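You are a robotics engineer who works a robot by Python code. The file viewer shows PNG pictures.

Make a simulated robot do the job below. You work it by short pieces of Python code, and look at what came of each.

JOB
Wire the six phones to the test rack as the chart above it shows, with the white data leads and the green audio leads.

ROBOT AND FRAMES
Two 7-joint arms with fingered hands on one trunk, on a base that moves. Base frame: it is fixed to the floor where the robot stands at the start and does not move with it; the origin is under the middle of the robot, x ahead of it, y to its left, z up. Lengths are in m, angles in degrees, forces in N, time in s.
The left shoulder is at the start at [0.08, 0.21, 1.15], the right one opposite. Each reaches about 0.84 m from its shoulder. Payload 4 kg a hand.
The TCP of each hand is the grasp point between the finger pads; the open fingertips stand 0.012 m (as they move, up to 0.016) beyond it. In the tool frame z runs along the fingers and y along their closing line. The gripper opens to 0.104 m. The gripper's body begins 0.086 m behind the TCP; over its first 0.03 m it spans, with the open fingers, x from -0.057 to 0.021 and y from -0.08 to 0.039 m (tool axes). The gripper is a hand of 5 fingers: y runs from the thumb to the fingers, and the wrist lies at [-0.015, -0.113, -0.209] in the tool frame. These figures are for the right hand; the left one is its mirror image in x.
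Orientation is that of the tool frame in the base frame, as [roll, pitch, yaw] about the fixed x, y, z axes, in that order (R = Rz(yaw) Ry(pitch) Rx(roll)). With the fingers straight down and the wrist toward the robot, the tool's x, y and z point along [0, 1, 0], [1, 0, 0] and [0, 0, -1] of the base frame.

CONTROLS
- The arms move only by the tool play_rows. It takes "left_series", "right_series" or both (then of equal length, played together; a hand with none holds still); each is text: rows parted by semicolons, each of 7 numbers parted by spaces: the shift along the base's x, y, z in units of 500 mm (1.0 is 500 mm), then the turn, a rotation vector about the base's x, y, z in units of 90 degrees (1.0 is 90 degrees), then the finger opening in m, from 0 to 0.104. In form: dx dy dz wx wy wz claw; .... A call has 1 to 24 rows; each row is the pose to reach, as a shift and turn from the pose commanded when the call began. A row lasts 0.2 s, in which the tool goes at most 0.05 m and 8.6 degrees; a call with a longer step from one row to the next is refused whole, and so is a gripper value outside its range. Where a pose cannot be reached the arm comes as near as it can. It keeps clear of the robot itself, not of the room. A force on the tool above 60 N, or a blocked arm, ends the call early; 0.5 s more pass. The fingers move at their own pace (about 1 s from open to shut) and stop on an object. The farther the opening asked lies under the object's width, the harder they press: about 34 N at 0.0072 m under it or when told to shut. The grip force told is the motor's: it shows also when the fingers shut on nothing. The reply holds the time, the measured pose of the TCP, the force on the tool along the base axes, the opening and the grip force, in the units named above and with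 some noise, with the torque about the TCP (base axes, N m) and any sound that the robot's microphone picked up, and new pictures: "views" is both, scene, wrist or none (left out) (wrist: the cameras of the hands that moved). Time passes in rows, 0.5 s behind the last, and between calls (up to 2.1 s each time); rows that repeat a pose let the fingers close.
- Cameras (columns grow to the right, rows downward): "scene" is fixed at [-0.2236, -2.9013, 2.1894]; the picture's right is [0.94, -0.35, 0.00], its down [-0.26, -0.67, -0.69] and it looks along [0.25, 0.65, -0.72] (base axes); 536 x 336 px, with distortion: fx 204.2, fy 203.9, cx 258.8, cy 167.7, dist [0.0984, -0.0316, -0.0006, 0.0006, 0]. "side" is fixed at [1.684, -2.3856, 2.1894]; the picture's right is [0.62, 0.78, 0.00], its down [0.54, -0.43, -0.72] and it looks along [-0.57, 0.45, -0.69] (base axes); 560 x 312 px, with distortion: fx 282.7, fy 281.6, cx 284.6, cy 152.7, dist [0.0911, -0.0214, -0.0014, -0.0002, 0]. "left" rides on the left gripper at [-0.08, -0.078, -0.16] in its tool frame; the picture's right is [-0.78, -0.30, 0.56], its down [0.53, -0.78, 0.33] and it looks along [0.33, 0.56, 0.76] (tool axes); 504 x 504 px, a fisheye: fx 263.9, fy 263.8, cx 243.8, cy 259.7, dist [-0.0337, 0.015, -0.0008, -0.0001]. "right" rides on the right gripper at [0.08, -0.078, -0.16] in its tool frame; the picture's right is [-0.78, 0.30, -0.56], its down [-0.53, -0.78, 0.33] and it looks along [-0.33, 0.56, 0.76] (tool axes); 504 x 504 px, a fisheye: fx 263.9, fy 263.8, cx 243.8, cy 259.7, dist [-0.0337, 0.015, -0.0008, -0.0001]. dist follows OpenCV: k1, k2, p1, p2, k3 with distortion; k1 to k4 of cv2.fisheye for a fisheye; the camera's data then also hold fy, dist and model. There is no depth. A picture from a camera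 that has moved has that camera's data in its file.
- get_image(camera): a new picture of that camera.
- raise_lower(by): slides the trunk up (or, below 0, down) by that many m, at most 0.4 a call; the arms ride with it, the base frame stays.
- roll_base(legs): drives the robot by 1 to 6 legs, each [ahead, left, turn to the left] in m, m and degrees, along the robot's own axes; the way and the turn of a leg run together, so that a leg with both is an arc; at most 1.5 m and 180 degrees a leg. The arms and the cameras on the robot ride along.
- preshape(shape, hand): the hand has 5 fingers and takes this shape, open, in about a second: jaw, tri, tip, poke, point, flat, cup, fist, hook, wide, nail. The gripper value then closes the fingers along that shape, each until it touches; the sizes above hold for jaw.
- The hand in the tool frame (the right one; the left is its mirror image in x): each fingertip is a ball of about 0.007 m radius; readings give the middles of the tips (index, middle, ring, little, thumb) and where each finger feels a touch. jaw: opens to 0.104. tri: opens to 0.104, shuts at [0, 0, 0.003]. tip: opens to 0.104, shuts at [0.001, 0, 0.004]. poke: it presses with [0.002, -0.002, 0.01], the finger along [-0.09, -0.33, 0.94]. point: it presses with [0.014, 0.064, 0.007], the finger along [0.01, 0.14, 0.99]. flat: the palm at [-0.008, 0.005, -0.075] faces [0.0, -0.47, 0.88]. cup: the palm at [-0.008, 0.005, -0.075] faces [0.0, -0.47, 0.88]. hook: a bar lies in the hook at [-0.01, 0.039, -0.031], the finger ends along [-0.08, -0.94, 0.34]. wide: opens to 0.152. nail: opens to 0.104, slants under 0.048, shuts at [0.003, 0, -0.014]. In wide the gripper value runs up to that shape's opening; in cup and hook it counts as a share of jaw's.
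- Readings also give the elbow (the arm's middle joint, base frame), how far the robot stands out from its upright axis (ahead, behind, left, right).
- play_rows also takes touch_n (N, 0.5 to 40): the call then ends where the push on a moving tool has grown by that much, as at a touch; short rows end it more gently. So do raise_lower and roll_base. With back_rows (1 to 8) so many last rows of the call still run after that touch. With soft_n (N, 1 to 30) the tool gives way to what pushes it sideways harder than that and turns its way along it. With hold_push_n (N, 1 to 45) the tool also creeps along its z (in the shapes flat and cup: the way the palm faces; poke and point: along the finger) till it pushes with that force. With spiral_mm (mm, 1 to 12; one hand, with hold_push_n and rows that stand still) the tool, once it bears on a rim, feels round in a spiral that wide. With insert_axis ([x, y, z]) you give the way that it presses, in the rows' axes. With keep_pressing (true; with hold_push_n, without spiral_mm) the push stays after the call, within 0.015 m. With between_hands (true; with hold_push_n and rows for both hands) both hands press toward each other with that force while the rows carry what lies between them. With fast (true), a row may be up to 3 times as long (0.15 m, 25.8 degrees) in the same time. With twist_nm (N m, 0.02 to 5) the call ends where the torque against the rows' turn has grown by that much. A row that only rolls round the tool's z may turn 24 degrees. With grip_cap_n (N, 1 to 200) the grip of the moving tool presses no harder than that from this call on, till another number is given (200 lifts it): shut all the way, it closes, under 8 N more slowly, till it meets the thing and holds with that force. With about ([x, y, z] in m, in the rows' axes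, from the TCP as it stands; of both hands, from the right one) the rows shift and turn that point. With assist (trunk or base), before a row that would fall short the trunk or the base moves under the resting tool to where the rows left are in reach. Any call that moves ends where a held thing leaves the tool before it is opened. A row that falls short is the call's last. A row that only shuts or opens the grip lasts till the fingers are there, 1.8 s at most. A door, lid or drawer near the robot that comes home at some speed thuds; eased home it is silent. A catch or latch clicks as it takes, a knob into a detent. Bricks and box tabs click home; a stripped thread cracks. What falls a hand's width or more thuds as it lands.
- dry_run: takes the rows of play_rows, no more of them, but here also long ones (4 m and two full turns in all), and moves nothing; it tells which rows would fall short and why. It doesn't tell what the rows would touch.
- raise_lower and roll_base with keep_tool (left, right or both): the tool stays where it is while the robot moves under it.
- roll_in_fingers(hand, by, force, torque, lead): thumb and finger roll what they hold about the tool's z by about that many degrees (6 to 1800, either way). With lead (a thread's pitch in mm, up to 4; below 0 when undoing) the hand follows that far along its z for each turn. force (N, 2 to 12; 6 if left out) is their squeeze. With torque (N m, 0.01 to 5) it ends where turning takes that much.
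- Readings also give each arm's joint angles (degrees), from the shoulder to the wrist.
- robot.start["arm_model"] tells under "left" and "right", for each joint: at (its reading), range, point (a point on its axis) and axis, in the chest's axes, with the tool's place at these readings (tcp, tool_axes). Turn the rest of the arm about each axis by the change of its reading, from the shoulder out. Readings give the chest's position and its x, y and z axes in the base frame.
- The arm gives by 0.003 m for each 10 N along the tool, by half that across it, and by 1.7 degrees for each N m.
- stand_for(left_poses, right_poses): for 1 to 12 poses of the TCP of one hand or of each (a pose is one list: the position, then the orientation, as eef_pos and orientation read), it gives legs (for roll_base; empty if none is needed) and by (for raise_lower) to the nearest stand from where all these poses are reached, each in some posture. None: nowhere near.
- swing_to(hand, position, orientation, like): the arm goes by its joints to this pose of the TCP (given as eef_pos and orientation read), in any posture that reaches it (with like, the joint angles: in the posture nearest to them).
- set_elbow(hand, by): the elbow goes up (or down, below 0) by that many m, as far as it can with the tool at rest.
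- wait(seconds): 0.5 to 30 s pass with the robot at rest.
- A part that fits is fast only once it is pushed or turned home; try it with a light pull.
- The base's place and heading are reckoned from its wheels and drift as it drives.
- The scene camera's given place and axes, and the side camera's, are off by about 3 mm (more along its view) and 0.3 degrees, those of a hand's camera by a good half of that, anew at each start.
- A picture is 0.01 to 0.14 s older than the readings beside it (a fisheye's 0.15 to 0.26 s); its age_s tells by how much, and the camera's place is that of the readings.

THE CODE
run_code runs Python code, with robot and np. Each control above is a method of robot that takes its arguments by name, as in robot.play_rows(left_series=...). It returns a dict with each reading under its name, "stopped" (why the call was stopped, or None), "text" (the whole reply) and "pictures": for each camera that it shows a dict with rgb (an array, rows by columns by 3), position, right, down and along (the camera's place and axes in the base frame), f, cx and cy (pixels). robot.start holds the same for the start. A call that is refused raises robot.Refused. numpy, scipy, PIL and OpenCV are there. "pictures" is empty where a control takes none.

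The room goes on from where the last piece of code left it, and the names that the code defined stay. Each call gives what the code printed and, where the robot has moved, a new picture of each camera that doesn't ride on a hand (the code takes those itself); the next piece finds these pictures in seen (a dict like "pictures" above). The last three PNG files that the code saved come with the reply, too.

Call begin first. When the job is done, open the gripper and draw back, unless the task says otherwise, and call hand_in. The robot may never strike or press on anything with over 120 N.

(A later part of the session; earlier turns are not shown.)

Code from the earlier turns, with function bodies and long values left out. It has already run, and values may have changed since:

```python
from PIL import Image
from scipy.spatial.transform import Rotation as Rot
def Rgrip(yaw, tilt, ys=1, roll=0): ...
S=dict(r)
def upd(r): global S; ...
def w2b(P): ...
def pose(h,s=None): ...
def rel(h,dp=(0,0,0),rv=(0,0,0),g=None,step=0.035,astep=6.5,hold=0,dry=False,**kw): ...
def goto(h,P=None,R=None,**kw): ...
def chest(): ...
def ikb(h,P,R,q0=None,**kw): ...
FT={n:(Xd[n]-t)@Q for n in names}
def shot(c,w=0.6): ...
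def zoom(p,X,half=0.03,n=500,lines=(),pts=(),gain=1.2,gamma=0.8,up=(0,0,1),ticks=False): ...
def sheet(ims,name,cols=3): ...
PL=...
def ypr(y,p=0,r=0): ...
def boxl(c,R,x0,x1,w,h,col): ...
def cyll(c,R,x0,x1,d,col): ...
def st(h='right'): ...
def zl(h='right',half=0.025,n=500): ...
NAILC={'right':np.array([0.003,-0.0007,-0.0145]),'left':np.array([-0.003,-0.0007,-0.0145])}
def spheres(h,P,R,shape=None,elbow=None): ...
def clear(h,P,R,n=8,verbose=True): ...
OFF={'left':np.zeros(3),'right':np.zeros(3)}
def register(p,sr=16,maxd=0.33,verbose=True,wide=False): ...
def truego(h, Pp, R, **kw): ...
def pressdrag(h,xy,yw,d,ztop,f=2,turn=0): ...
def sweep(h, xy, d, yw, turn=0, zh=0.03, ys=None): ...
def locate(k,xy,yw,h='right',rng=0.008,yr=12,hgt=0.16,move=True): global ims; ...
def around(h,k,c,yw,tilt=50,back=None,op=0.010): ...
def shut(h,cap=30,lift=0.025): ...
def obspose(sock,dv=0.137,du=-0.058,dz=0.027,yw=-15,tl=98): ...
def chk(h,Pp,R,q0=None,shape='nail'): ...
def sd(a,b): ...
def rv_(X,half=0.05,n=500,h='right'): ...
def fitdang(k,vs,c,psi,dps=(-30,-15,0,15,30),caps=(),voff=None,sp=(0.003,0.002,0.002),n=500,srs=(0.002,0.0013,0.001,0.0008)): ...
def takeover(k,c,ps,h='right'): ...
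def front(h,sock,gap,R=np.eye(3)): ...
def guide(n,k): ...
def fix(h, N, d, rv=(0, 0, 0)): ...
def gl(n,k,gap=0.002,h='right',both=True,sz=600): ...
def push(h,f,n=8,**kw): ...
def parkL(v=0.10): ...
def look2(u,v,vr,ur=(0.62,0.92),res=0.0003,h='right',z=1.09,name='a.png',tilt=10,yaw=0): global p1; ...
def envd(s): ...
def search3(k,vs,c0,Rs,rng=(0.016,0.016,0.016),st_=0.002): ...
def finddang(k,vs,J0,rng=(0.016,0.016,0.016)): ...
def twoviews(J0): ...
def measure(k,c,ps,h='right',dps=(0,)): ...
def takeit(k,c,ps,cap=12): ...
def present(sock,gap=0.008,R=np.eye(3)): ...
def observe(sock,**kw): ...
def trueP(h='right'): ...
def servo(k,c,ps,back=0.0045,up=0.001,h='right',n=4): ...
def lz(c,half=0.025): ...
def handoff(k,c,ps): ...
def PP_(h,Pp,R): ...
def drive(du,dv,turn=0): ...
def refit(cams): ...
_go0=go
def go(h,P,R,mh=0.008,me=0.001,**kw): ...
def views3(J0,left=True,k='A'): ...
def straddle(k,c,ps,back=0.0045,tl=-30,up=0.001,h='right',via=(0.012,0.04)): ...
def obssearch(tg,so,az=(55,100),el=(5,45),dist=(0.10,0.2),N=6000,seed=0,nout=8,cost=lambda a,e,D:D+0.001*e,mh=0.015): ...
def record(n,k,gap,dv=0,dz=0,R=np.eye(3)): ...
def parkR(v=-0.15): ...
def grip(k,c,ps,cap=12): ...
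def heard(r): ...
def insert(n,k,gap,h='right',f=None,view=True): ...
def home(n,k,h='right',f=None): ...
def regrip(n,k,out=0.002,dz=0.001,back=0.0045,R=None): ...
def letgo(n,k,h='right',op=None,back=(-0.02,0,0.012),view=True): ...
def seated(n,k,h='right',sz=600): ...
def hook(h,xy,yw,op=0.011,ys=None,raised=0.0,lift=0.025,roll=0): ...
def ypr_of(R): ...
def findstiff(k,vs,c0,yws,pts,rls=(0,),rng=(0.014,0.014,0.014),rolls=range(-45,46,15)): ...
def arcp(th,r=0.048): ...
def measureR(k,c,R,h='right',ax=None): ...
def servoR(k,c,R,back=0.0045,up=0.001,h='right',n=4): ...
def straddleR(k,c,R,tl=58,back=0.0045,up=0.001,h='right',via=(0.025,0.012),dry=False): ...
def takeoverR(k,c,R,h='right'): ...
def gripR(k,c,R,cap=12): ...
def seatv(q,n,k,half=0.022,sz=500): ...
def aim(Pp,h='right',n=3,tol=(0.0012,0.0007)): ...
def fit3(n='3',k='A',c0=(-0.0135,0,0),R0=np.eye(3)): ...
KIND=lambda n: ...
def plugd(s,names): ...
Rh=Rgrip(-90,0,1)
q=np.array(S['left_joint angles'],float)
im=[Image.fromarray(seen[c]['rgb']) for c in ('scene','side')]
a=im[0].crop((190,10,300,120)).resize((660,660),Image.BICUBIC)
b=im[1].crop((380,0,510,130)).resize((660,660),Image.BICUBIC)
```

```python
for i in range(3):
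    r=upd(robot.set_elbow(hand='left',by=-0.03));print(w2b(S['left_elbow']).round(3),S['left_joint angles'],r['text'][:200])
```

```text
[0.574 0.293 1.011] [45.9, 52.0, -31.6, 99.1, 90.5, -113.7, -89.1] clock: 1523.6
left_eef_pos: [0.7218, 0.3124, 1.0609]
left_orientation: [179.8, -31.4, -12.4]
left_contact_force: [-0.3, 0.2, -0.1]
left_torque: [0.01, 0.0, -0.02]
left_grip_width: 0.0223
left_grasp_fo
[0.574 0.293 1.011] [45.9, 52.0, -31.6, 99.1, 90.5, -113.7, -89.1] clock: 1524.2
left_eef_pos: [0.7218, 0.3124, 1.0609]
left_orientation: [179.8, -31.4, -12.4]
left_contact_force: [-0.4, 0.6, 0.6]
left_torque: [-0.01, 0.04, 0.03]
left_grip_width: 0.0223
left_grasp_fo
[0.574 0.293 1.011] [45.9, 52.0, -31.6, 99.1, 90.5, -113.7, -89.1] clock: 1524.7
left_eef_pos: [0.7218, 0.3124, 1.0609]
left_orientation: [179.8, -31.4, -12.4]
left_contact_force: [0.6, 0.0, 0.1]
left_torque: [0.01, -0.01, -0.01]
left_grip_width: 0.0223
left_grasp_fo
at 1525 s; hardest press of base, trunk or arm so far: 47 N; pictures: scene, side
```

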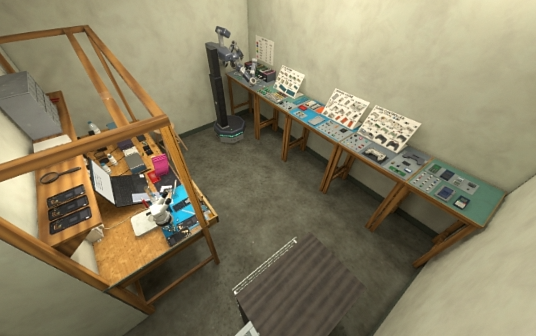

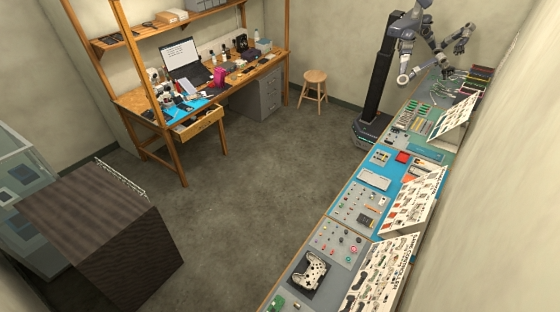

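```python
print(w2b(S['right_elbow']).round(3))
drive(0,-0.11);print(w2b(S['left_elbow']).round(3),[k for k in S if 'leant' in k])
def go(h,P,R,mh=0.008,me=0.001,**kw):
    if h!='left': return _go0(h,P,R,mh,me,**kw)
    P=np.array(P,float);P0,R0=pose(h);rv=Rot.from_matrix(R@R0.T).as_rotvec();L=max(np.linalg.norm(P-P0)/0.10,np.degrees(np.linalg.norm(rv))/35,1e-6)
    m=clear(h,P,R,verbose=False)
    if m['hand']<mh or min(v for k,v in m.items() if k not in('hand','wall'))<me: print(m);raise RuntimeError('too close')
    if envd(spheres(h,P,R))['wall']<0.004: raise RuntimeError('wall')
    t=0;e0=w2b(S['left_elbow'])[1]
    while t<1:
        ev=w2b(S['left_elbow'])[1]
        if ev>0.20: upd(robot.set_elbow(hand='left',by=-0.04));ev=w2b(S['left_elbow'])[1];print('  elbow ->',w2b(S['left_elbow']).round(2))
        if ev>0.255 and ev>e0+0.002: raise RuntimeError('elbow near wall')
        e0=ev;fr=1 if ev<0.13 else (0.5 if ev<0.19 else 0.25);n=int(np.ceil((1-t)*L/fr));t=1 if n<=1 else t+(1-t)/n
        Pi=P0+(P-P0)*t;Ri=Rot.from_rotvec(rv*t).as_matrix()@R0;k2=dict(kw)
        if t<1: k2.pop('hold',None)
        d=goto(h,Pi,Ri,dry=True,g=kw.get('g'))['text'].split('\n')[0]
        if 'every' not in d: print('NOT REACHED',d);raise RuntimeError(d)
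        r=goto(h,Pi,Ri,**k2)
        if r['stopped']: raise RuntimeError(r['stopped'])
    return r
print([ (j['range']) for j in robot.start['arm_model']['left']['joints']] if 'joints' in robot.start['arm_model']['left'] else robot.start['arm_model']['left'])
```

```text
[ 0.515 -0.497  1.022]
[ 0.335  -0.1929  1.2077] [0.497, 0.27, 0.443, 0.492]
[0.574 0.184 1.01 ] ['the left forearm leant on something, up to 14 N']
{'at': [-31.13, 106.42, 44.28, 89.04, -72.12, -115.46, -50.21], 'range': [[-107.0, 107.0], [-66.0, 124.0], [-147.0, 147.0], [2.0, 147.0], [-164.0, 164.0], [-115.0, 115.0], [-172.0, 172.0]], 'point': [[0.0762, 0.2099, 0.0704], [0.0765, 0.2099, 0.0004], [0.1503, 0.1653, 0.026], [0.3188, 0.0471, 0.0722], [0.3216, 0.1238, 0.1331], [0.3622, 0.2654, 0.2743], [0.4047, 0.2654, 0.2186]], 'axis': [[-0.0031, -0.0001, 1.0], [-0.517, -0.856, -0.0017], [-0.8202, 0.4959, -0.2852], [-0.5412, -0.5108, 0.668], [-0.1993, -0.6938, -0.692], [0.6113, -0.6399, 0.4656], [-0.6059, 0.0, 0.7955]], 'slides': [False, False, False, False, False, False, False], 'tcp': [0.4768, 0.2504, 0.0657], 'tool_axes': [[0.0, 1.0, 0.0], [1.0, 0.0, 0.0051], [0.0051, 0.0, -1.0]]}
at 1529 s; hardest press of base, trunk or arm so far: 47 N; pictures: scene, side
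```

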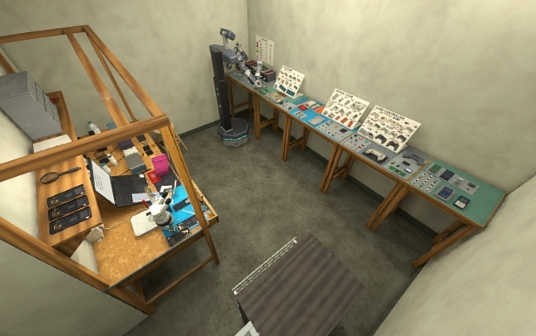

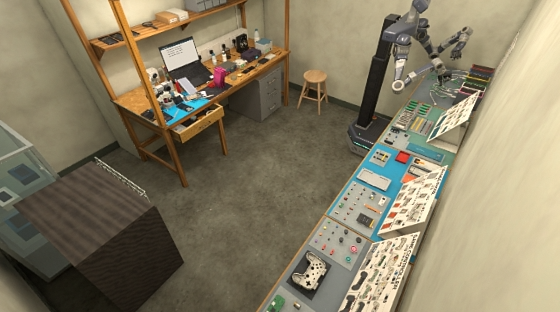

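```python
for k_ in [k for k in S if 'leant' in k or k.startswith('stopped in')]: S.pop(k_)
refit([(0.69,-0.33,1.10),(0.70,-0.24,1.07)])
p=register(shot('right'));q=register(shot('left'));print(OFF,chest()[0])
```

```text
views 2 obs [3, 5] mount [ 0. -0. -0. -0. -0. -0.] yaw -0.17 shift [ 0.0009 -0.002  -0.0001] med 0.02244989118312901
reg right 5 13 dTCP mm [-0.5 -0.5  0.8] drot [-0.03 -0.01  0.01] med 0.16
reg left 4 0 dTCP mm [0.3 3.9 0.2] drot [ 0.03 -0.01 -0.01] med 0.15
{'left': array([0.0001, 0.0019, 0.0001]), 'right': array([-0.0003, -0.0006,  0.0005])} [ 0.335  -0.1901  1.208 ]
at 1538 s; hardest press of base, trunk or arm so far: 47 N; pictures: scene, side
```

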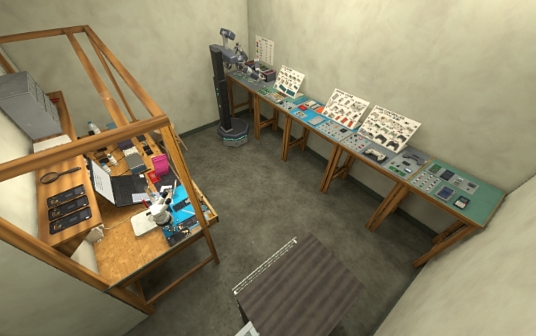

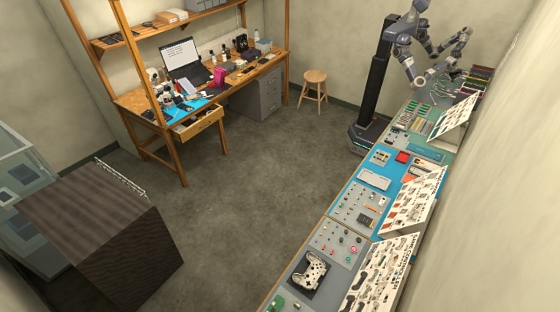

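```python
ims=[]
truego('right',[0.78,-0.25,1.0],Rgrip(-10,25,1),g=0.03)
go('left',np.array([0.77,0.02,0.97]),Rgrip(0,25,-1));print(w2b(S['left_elbow']).round(3),S['left_joint angles'])
go('left',np.array([0.70,0.05,0.94]),Rgrip(60,0,-1));print(w2b(S['left_elbow']).round(3),S['left_joint angles'])
hook('left',(0.669,0.060),-90,op=0.011,ys=1,lift=0.02);print(w2b(S['left_elbow']).round(3),S['left_joint angles'])
sheet(ims,'a.png')
```

```text
goto err [-0.0031  0.0011  0.0024]
  elbow -> [0.53 0.16 0.97]
[0.484 0.156 0.949] [60.2, 33.5, -44.7, 112.6, 68.1, -102.7, -76.6]
[0.429 0.073 0.914] [67.2, 13.9, -40.9, 128.6, 40.7, -108.7, -30.4]
  hook err mm [-1.  -1.9  0. ] True
  p [0.6703 0.0623 0.8434] F [0.2 0.3 2.3] w 0.0111 gf 0.0 tips [-0.0033, 0.0129, -0.0137] [-0.0024, -0.0151, -0.0146] touch [[-0.0057, 0.0142, -0.0072], None, None, None, None]
  p [0.6704 0.0622 0.843 ] F [0.7 0.2 2.8] w 0.0 gf 5.9 tips [-0.0044, 0.0044, -0.0137] [-0.0032, -0.0094, -0.0166] touch [[-0.0074, 0.0072, -0.0074], None, None, None, None]
[ 0.359 -0.105  0.94 ] [71.3, -24.0, -36.0, 132.9, 9.0, -84.0, -38.5]
at 1561 s; hardest press of base, trunk or arm so far: 47 N; pictures: scene, side, a.png
```

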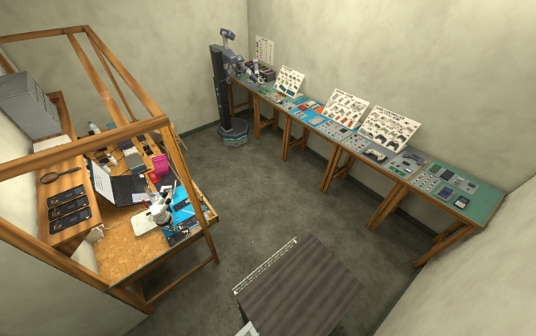

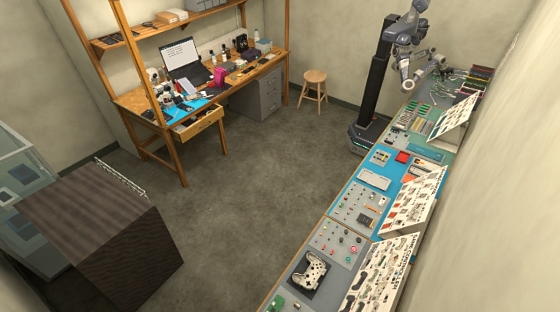

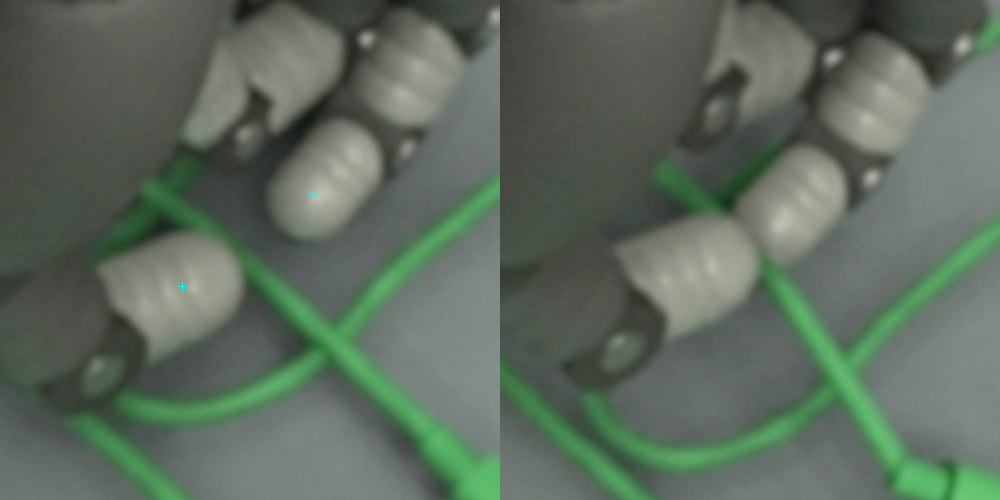

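```python
ims=[]
rel('left',[0,0,0.025],step=0.007,hold=1);st('left');zl('left',0.06);q=rv_(trueP('left'),0.09);sheet(ims,'a.png')
```

```text
p [0.6693 0.0619 0.8875] F [-1.5  0.5 -0.3] w 0.0 gf 6.3 tips [-0.0044, 0.0044, -0.0137] [-0.0029, -0.01, -0.0153] touch None
at 1566 s; hardest press of base, trunk or arm so far: 47 N; pictures: scene, side, a.png
```

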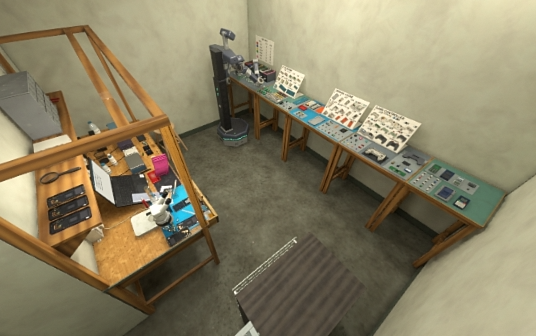

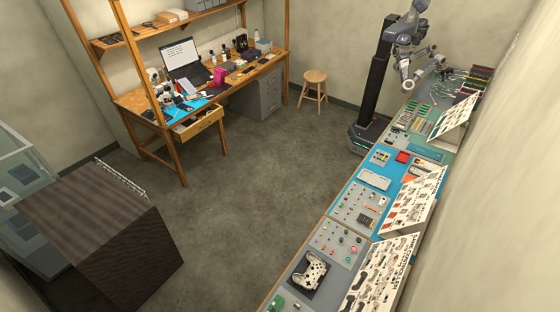

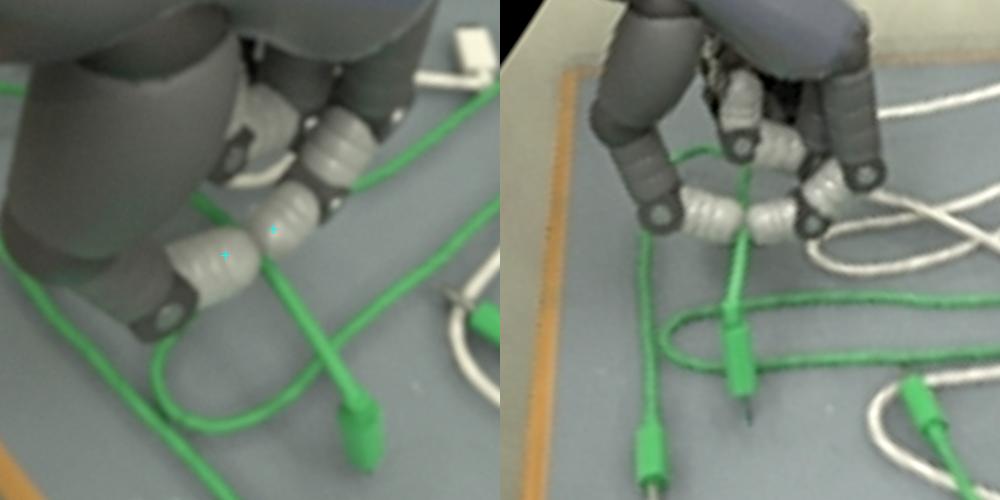

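```python
ims=[]
rel('left',[0,0,0.015],step=0.007)
E=np.array([0.745,0.0,0.915])
truego('left',E,Rgrip(-60,25,1),step=0.008,astep=4,hold=2);st('left')
J0=E+[0.018,-0.031,0.005]
vs=views3(J0,left=True)
c,ps=finddang('J',vs,J0,(0.016,0.016,0.016));ims+=[zoom(q,J0,0.06,500) for q in vs];sheet(ims,'a.png')
```

```text
p [ 0.7465 -0.0057  0.8995] F [ 0.5  0.3 -0. ] w 0.0 gf 5.8 tips [-0.0044, 0.0044, -0.0137] [-0.0029, -0.01, -0.0153] touch None
  reg [True, True, True]
  search [(106.9, 0)]
  dang [ 0.7563 -0.0451  0.9064] psi 0.6 axis [-0.005 -0.008 -1.   ] inl 104 / 148
at 1581 s; hardest press of base, trunk or arm so far: 47 N; pictures: scene, side, a.png
```

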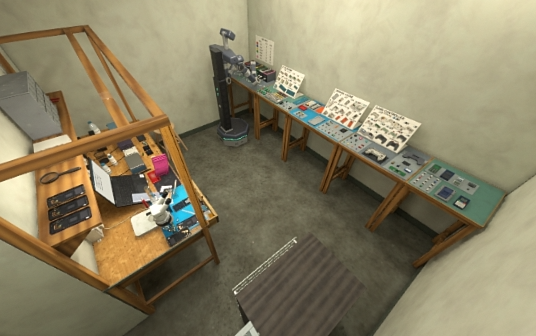

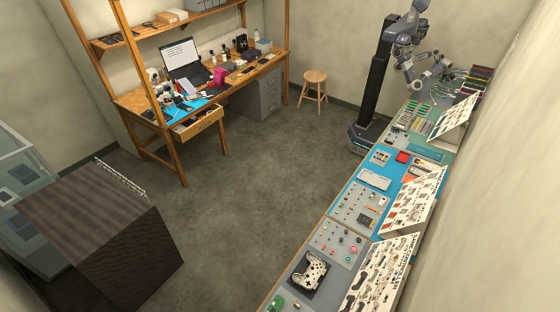

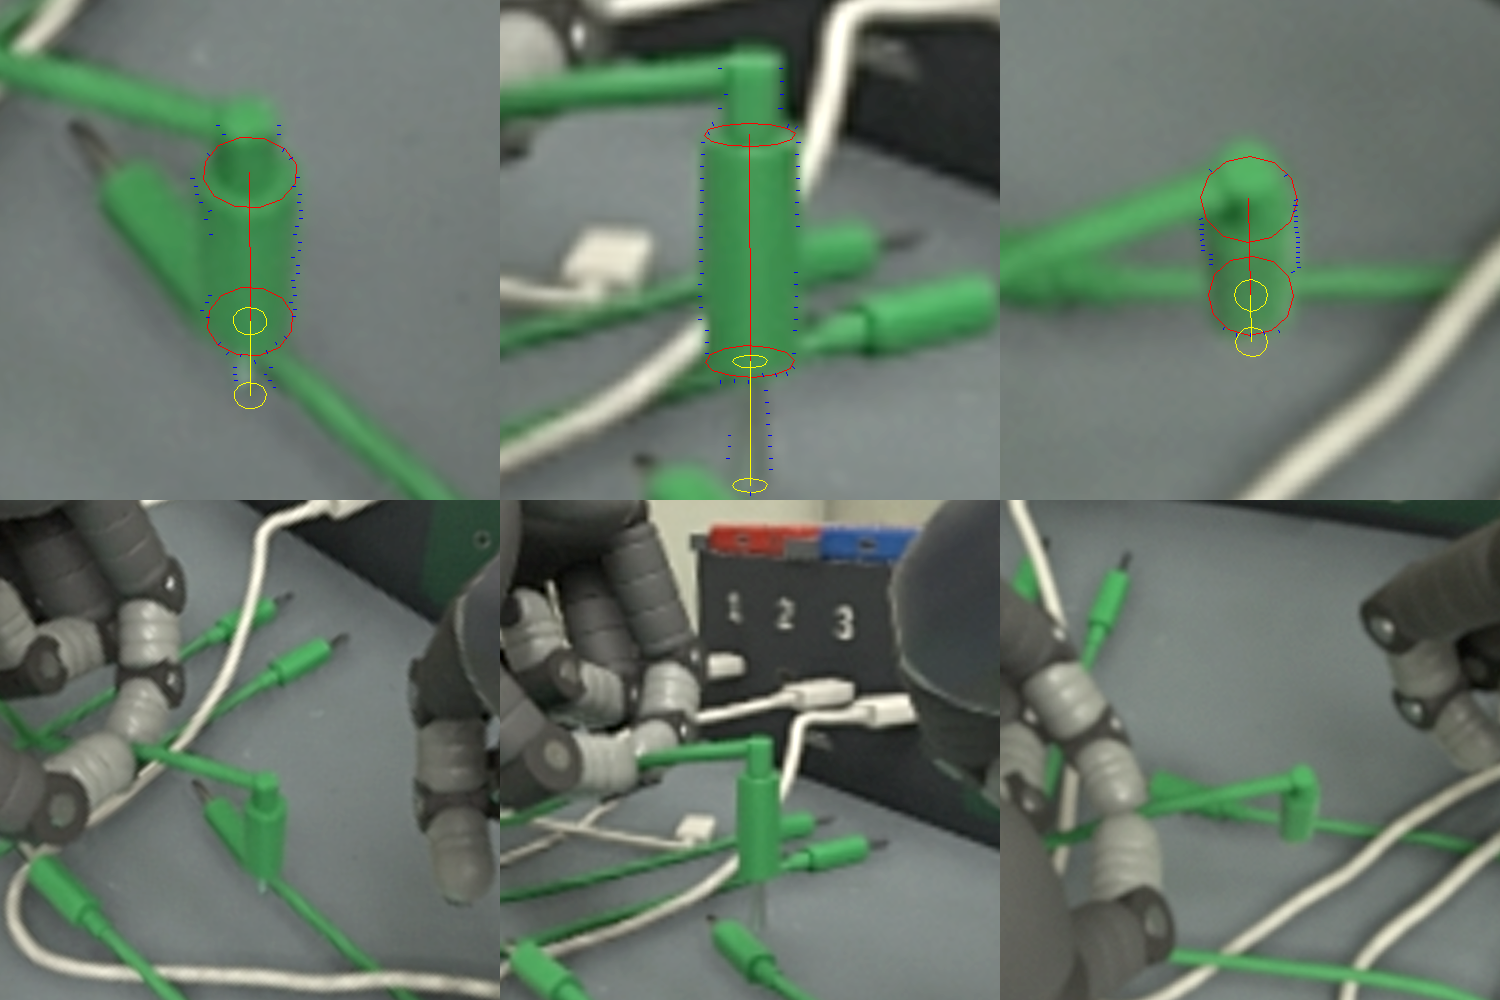

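```python
ims=[]
for ps in (-60,-45,-30): straddleR('J',c,ypr(ps,90,0),60,dry=True,via=(0.018,0.025))
ps=-45
c,ps=straddle('J',c,ps,back=0.004,via=(0.018,0.025));zl('left',0.06);sheet(ims,'a.png')
```

```text
{} hand 0.0318 every row is in reach
{} hand 0.0105 every row is in reach
{} hand 0.0392 every row is in reach
{} hand 0.0173 every row is in reach
{} hand 0.0303 every row is in reach
{} hand 0.0093 every row is in reach
  clear right {'hand': 0.02}
  tips in plug frame mm (along,side,up) [[-3.9, 15.6, 5.6], [-5.7, -14.5, 6.6]] shift -0.8 psi -45.0 True
   off [ 1.6 -0.2 -5.4]
  tips in plug frame mm (along,side,up) [[-3.7, 16.5, 2.2], [-5.6, -13.6, 2.9]] shift 0.1 psi -45.0 True
   off [ 1.4 -1.1 -1.8]
  tips in plug frame mm (along,side,up) [[1.1, 15.6, -0.6], [-0.8, -14.6, 0.1]] shift 0.0 psi -45.0 True
   off [-3.4 -0.1  1. ]
  tips in plug frame mm (along,side,up) [[-3.8, 17.5, 0.1], [-5.8, -12.7, 0.7]] shift 0.2 psi -45.0 True
   off [ 1.6 -2.   0.3]
at 1597 s; hardest press of base, trunk or arm so far: 47 N; pictures: scene, side, a.png
```

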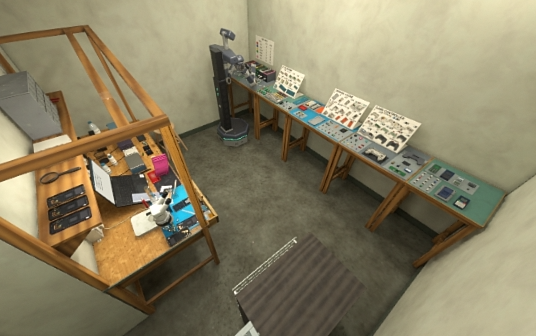

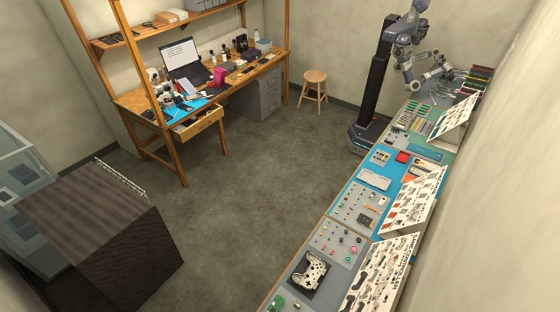

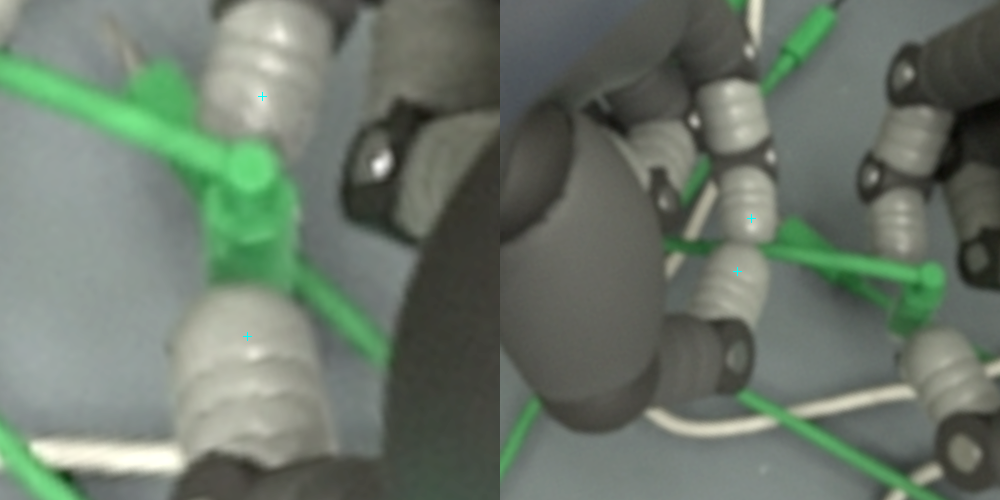

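```python
ims=[]
grip('J',c,ps,cap=10);zl('right',0.035)
P,Rl=pose('left');go('left',P+[-0.01,0.06,0.05],Rl,mh=0.003);zl('right',0.035);st()
sheet(ims,'a.png')
```

```text
p [ 0.7523 -0.0411  0.8974] F [ 0.2 -0.  -0.2] w 0.0049 gf 4.9 tips [0.003, 0.0094, -0.0132] [0.0022, -0.0122, -0.0155] touch [[0.002, 0.0043, -0.0122], None, None, None, [0.0017, -0.0062, -0.0145]]
  p [ 0.7523 -0.0411  0.8975] F [-0.1  0.2 -0.3] w 0.0049 gf 10.3 tips [0.003, 0.0094, -0.0132] [0.0029, -0.0123, -0.0152] touch [[0.001, 0.0032, -0.0097], None, None, None, [0.0011, -0.0071, -0.0107]]
  in tool [ 1.  -1.2 -9.2]
  p [ 0.7523 -0.0407  0.8973] F [-0.2 -0.1  0.1] w 0.0049 gf 10.0 tips [0.003, 0.0094, -0.0132] [0.0029, -0.0123, -0.0152] touch [[0.0006, 0.0043, -0.0104], None, None, None, [0.0002, -0.006, -0.011]]
at 1608 s; hardest press of base, trunk or arm so far: 47 N; pictures: scene, side, a.png
```

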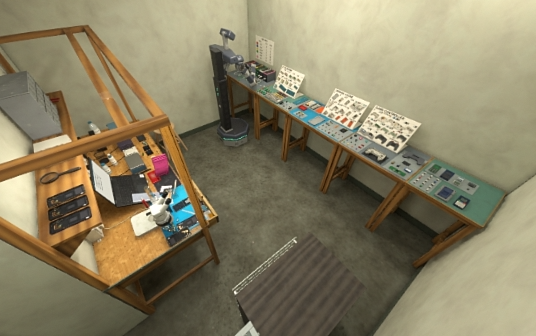

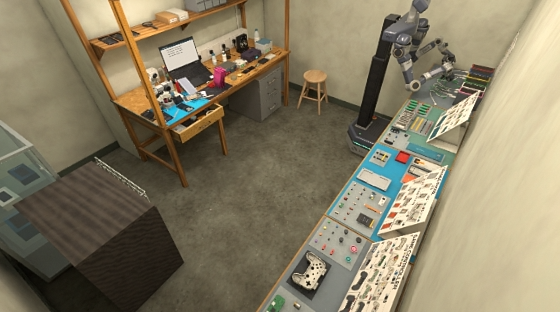

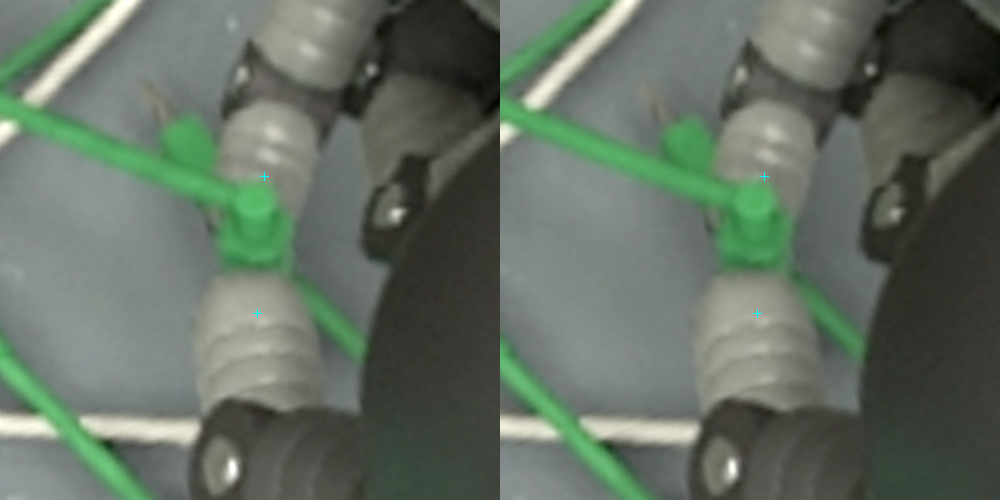

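```python
ims=[]
go('left',np.array([0.76,0.10,0.98]),Rgrip(30,25,-1))
RJ=ypr(0,0,-25)
present('C',0.008,RJ)
go('left',np.array([0.86,0.08,1.04]),Rgrip(0,65,-1))
observe('C',dv=0.15,du=-0.055,dz=0.05,tl=92)
gl('C','J',0.008);sheet(ims,'a.png')
```

```text
elbow -> [0.44 0.14 0.93]
  clear right {'plugs': 0.012}
  p [ 0.8807 -0.0687  0.8936] F [-0.   0.2  0.3] w 0.004 gf 10.4 tips [0.0056, 0.009, -0.0131] [0.0025, -0.0114, -0.0145] touch [[0.0031, 0.0042, -0.011], None, None, None, [0.002, -0.0053, -0.012]]
  reg True True
  p [ 0.8805 -0.0688  0.8939] F [-0.1  0.2  0.1] w 0.0042 gf 10.1 tips [0.0056, 0.009, -0.0131] [0.0035, -0.0104, -0.0148] touch [[0.0029, 0.0046, -0.0122], None, None, None, [0.003, -0.0053, -0.0121]]
at 1635 s; hardest press of base, trunk or arm so far: 47 N; pictures: scene, side, a.png
```

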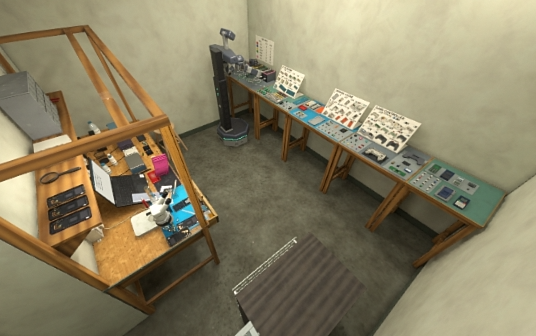

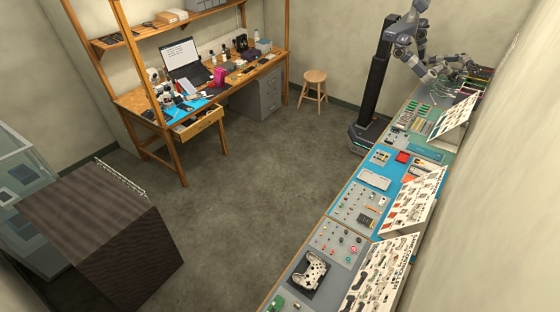

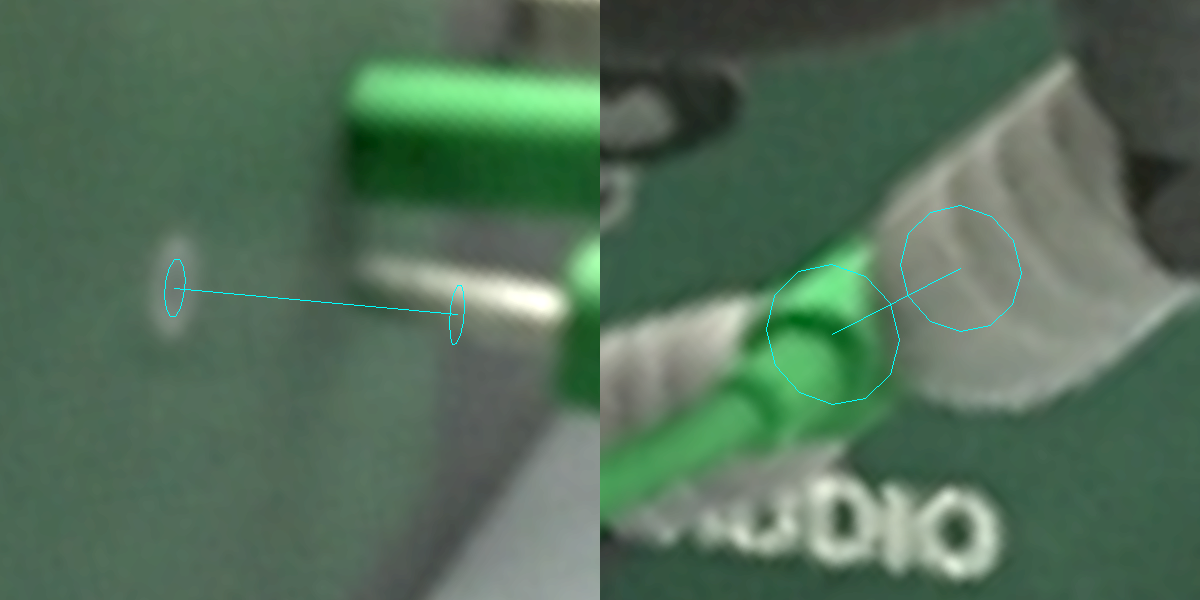

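```python
ims=[]
fix('right',FT['C']+[-0.011,0,0.0015],(6,0,-1.5),(0,6,0));gl('C','J',0.005)
def wide(n,k,gap):
    d=PL[k];c=FT[n]+[-gap-d['l']-d['L']/2,0,0];L=[(FT[n]+[0,0,0],FT[n]+[-0.06,0,0],(0,255,255))]+(cyll(c,np.eye(3),-d['L']/2,d['L']/2,d['W'],(0,255,255)) if k=='J' else boxl(c,np.eye(3),-d['L']/2,d['L']/2,d['W'],d['H'],(0,255,255)))
    ims.append(zoom(gl.q,FT[n]+[-0.025,0,0],0.032,600,gain=1.6,lines=L))
wide('C','J',0.005);sheet(ims,'a.png')
```

```text
reg True True
  p [ 0.8857 -0.0687  0.8936] F [-0.1 -0.4 -0.1] w 0.0047 gf 9.8 tips [0.0043, 0.0083, -0.0131] [0.0035, -0.0104, -0.0148] touch [[0.0022, 0.0036, -0.0109], None, None, None, [0.0021, -0.0066, -0.012]]
at 1640 s; hardest press of base, trunk or arm so far: 47 N; pictures: scene, side, a.png
```

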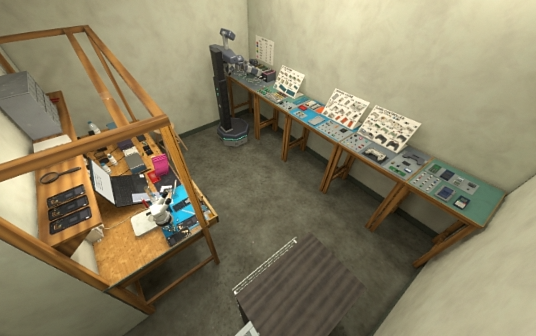

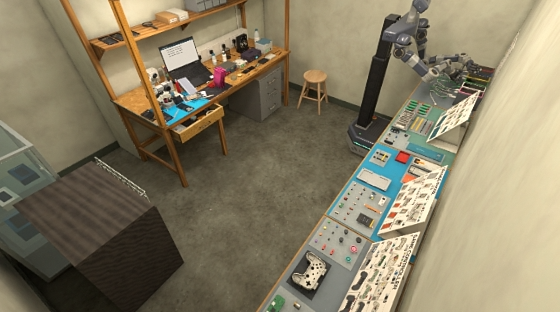

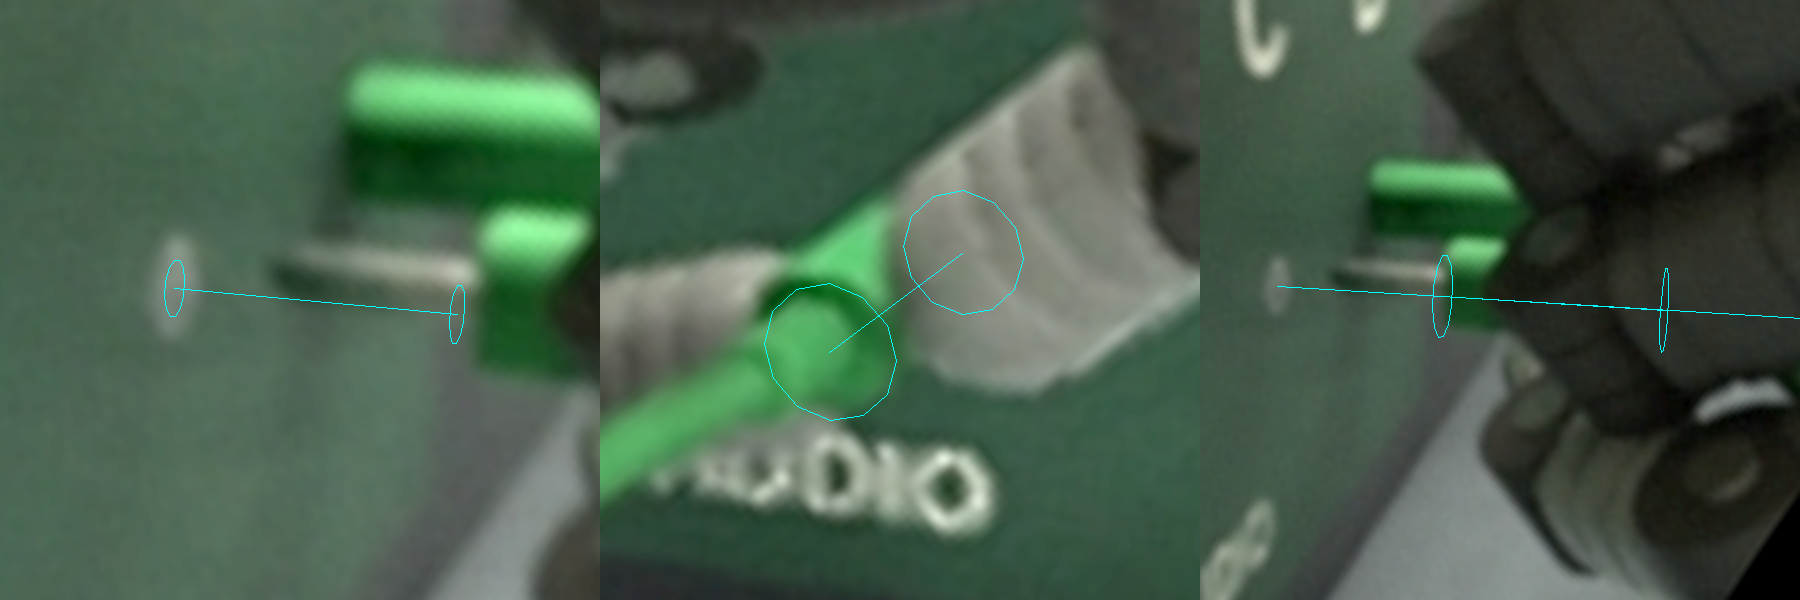

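```python
ims=[]
fix('right',FT['C']+[-0.006,0,0.0015],(3,0,-1.4));gl('C','J',0.003);sheet(ims,'a.png')
```

```text
reg True True
  p [ 0.8883 -0.069   0.8916] F [-0.8 -0.2  0.1] w 0.0048 gf 9.8 tips [0.0043, 0.0083, -0.0131] [0.0037, -0.0117, -0.0144] touch [[0.0022, 0.0031, -0.0113], None, None, None, [0.0021, -0.0064, -0.0128]]
at 1644 s; hardest press of base, trunk or arm so far: 47 N; pictures: scene, side, a.png
```

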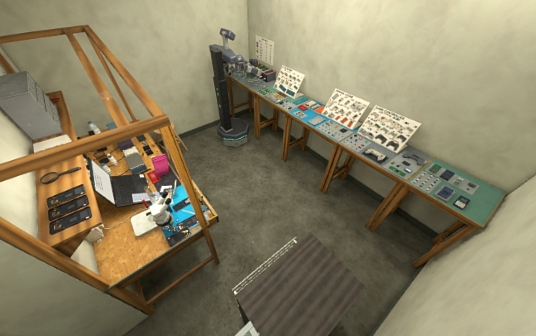

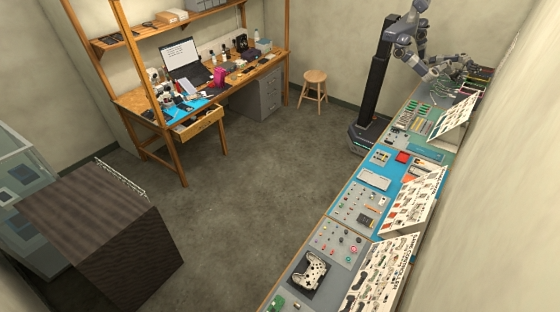

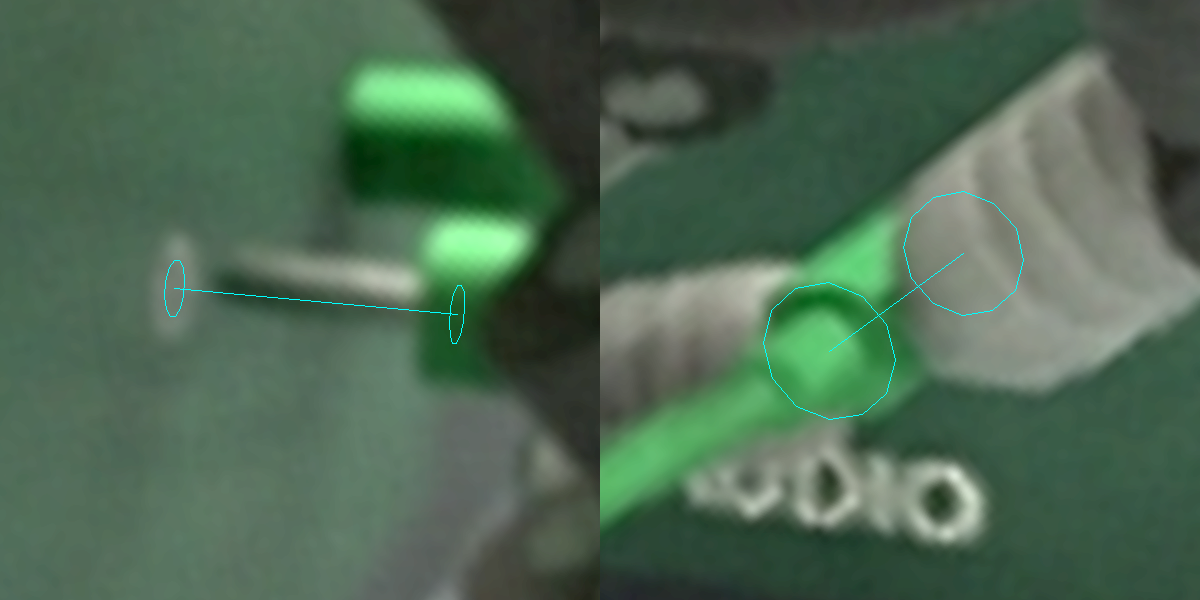

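```python
ims=[]
fix('right',FT['C']+[-0.003,0,0.001],(0,0.4,-0.9),(0,1,0));gl('C','J',0.003);sheet(ims,'a.png')
```

```text
reg True True
  p [ 0.888  -0.0692  0.8921] F [ 0.  -0.  -0.3] w 0.0048 gf 10.4 tips [0.0043, 0.0083, -0.0131] [0.0037, -0.0117, -0.0144] touch [[0.0016, 0.0031, -0.0111], None, None, None, [0.002, -0.0063, -0.0118]]
at 1648 s; hardest press of base, trunk or arm so far: 47 N; pictures: scene, side, a.png
```

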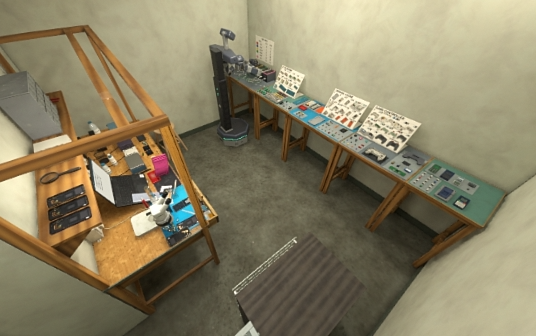

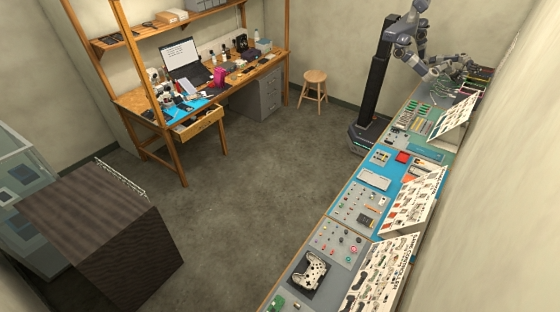

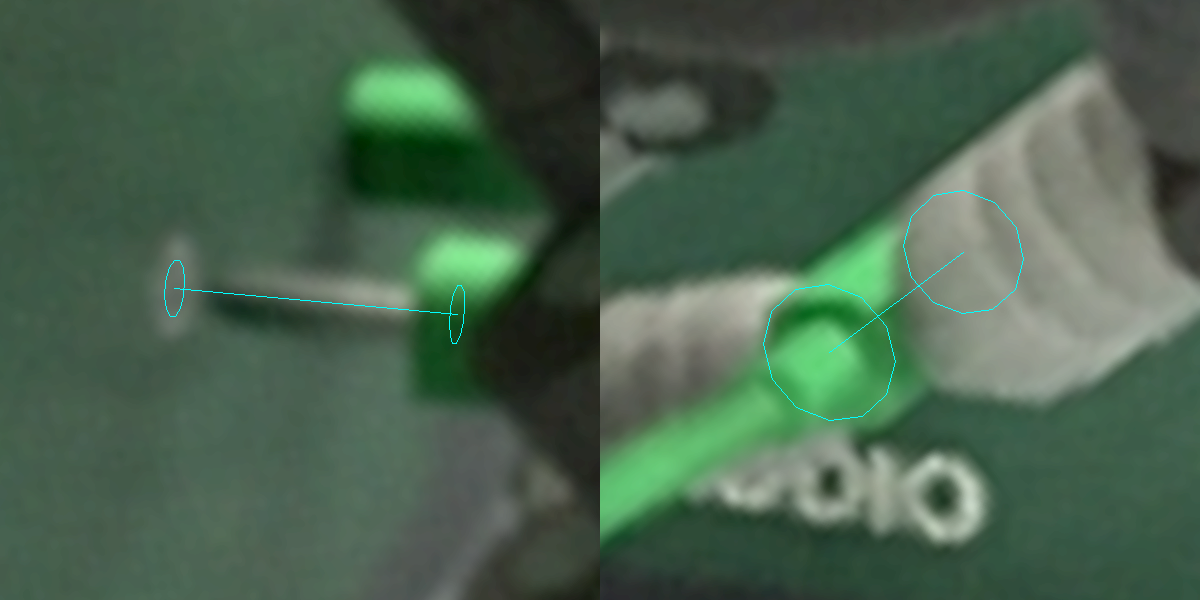

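```python
ims=[]
ok=insert('C','J',0.002);print(ok)
if ims: sheet(ims,'a.png')
```

```text
push 2.5 moved mm [ 7.1 -0.   0.5] F [-0.8  0.2 -0.4] w 0.0048 gf 10.3
  push 5 moved mm [ 4.7  1.5 -0.8] F [-2.7 -0.1 -1.1] w 0.0047 gf 16.0
  advance [13.   2.   0.1] gap 2.0
  > heard: snap
  p [ 0.9078 -0.0692  0.8918] F [-9.2 -0.5 -0.7] w 0.0056 gf 25.0 tips [0.0044, 0.008, -0.0133] [0.0054, -0.0116, -0.0158] touch [[0.0016, 0.0031, -0.012], None, None, None, [0.0039, -0.0058, -0.0137]]
True
at 1659 s; hardest press of base, trunk or arm so far: 47 N; pictures: scene, side
```

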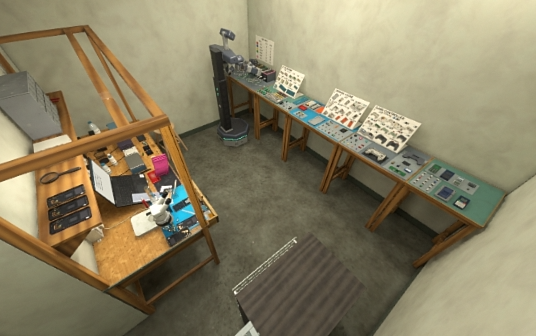

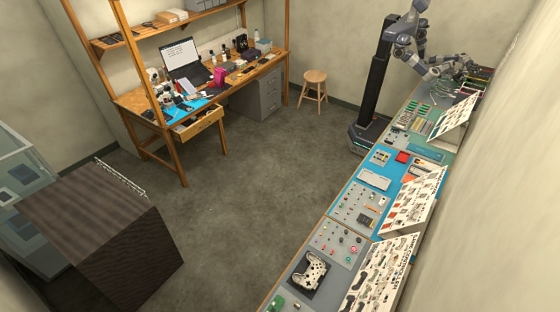

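```python
ims=[]
letgo('C','J',op=0.012,back=(-0.018,0.006,0.013));st();
parkR(-0.2);seated('C','J');seated('D','J');sheet(ims,'a.png',3)
```

```text
push 2 moved mm [-0.5 -1.8 -0.1] F [-4.6 -1.2 -0.4] w 0.0035 gf 24.9
  p [ 0.906  -0.0684  0.8928] F [-0.5 -0.4 -0.4] w 0.012 gf 0.0 tips [0.0029, 0.0132, -0.0131] [0.0019, -0.0133, -0.0152] touch None
  reg True
  reg True
  p [ 0.8883 -0.0629  0.9052] F [ 0.   0.5 -0.4] w 0.0121 gf 0.0 tips [0.0029, 0.0132, -0.0131] [0.0019, -0.0133, -0.0152] touch None
  clear right {'plugs': 0.008}
  reg True
  reg True
  reg True
  reg True
at 1675 s; hardest press of base, trunk or arm so far: 47 N; pictures: scene, side, a.png
```

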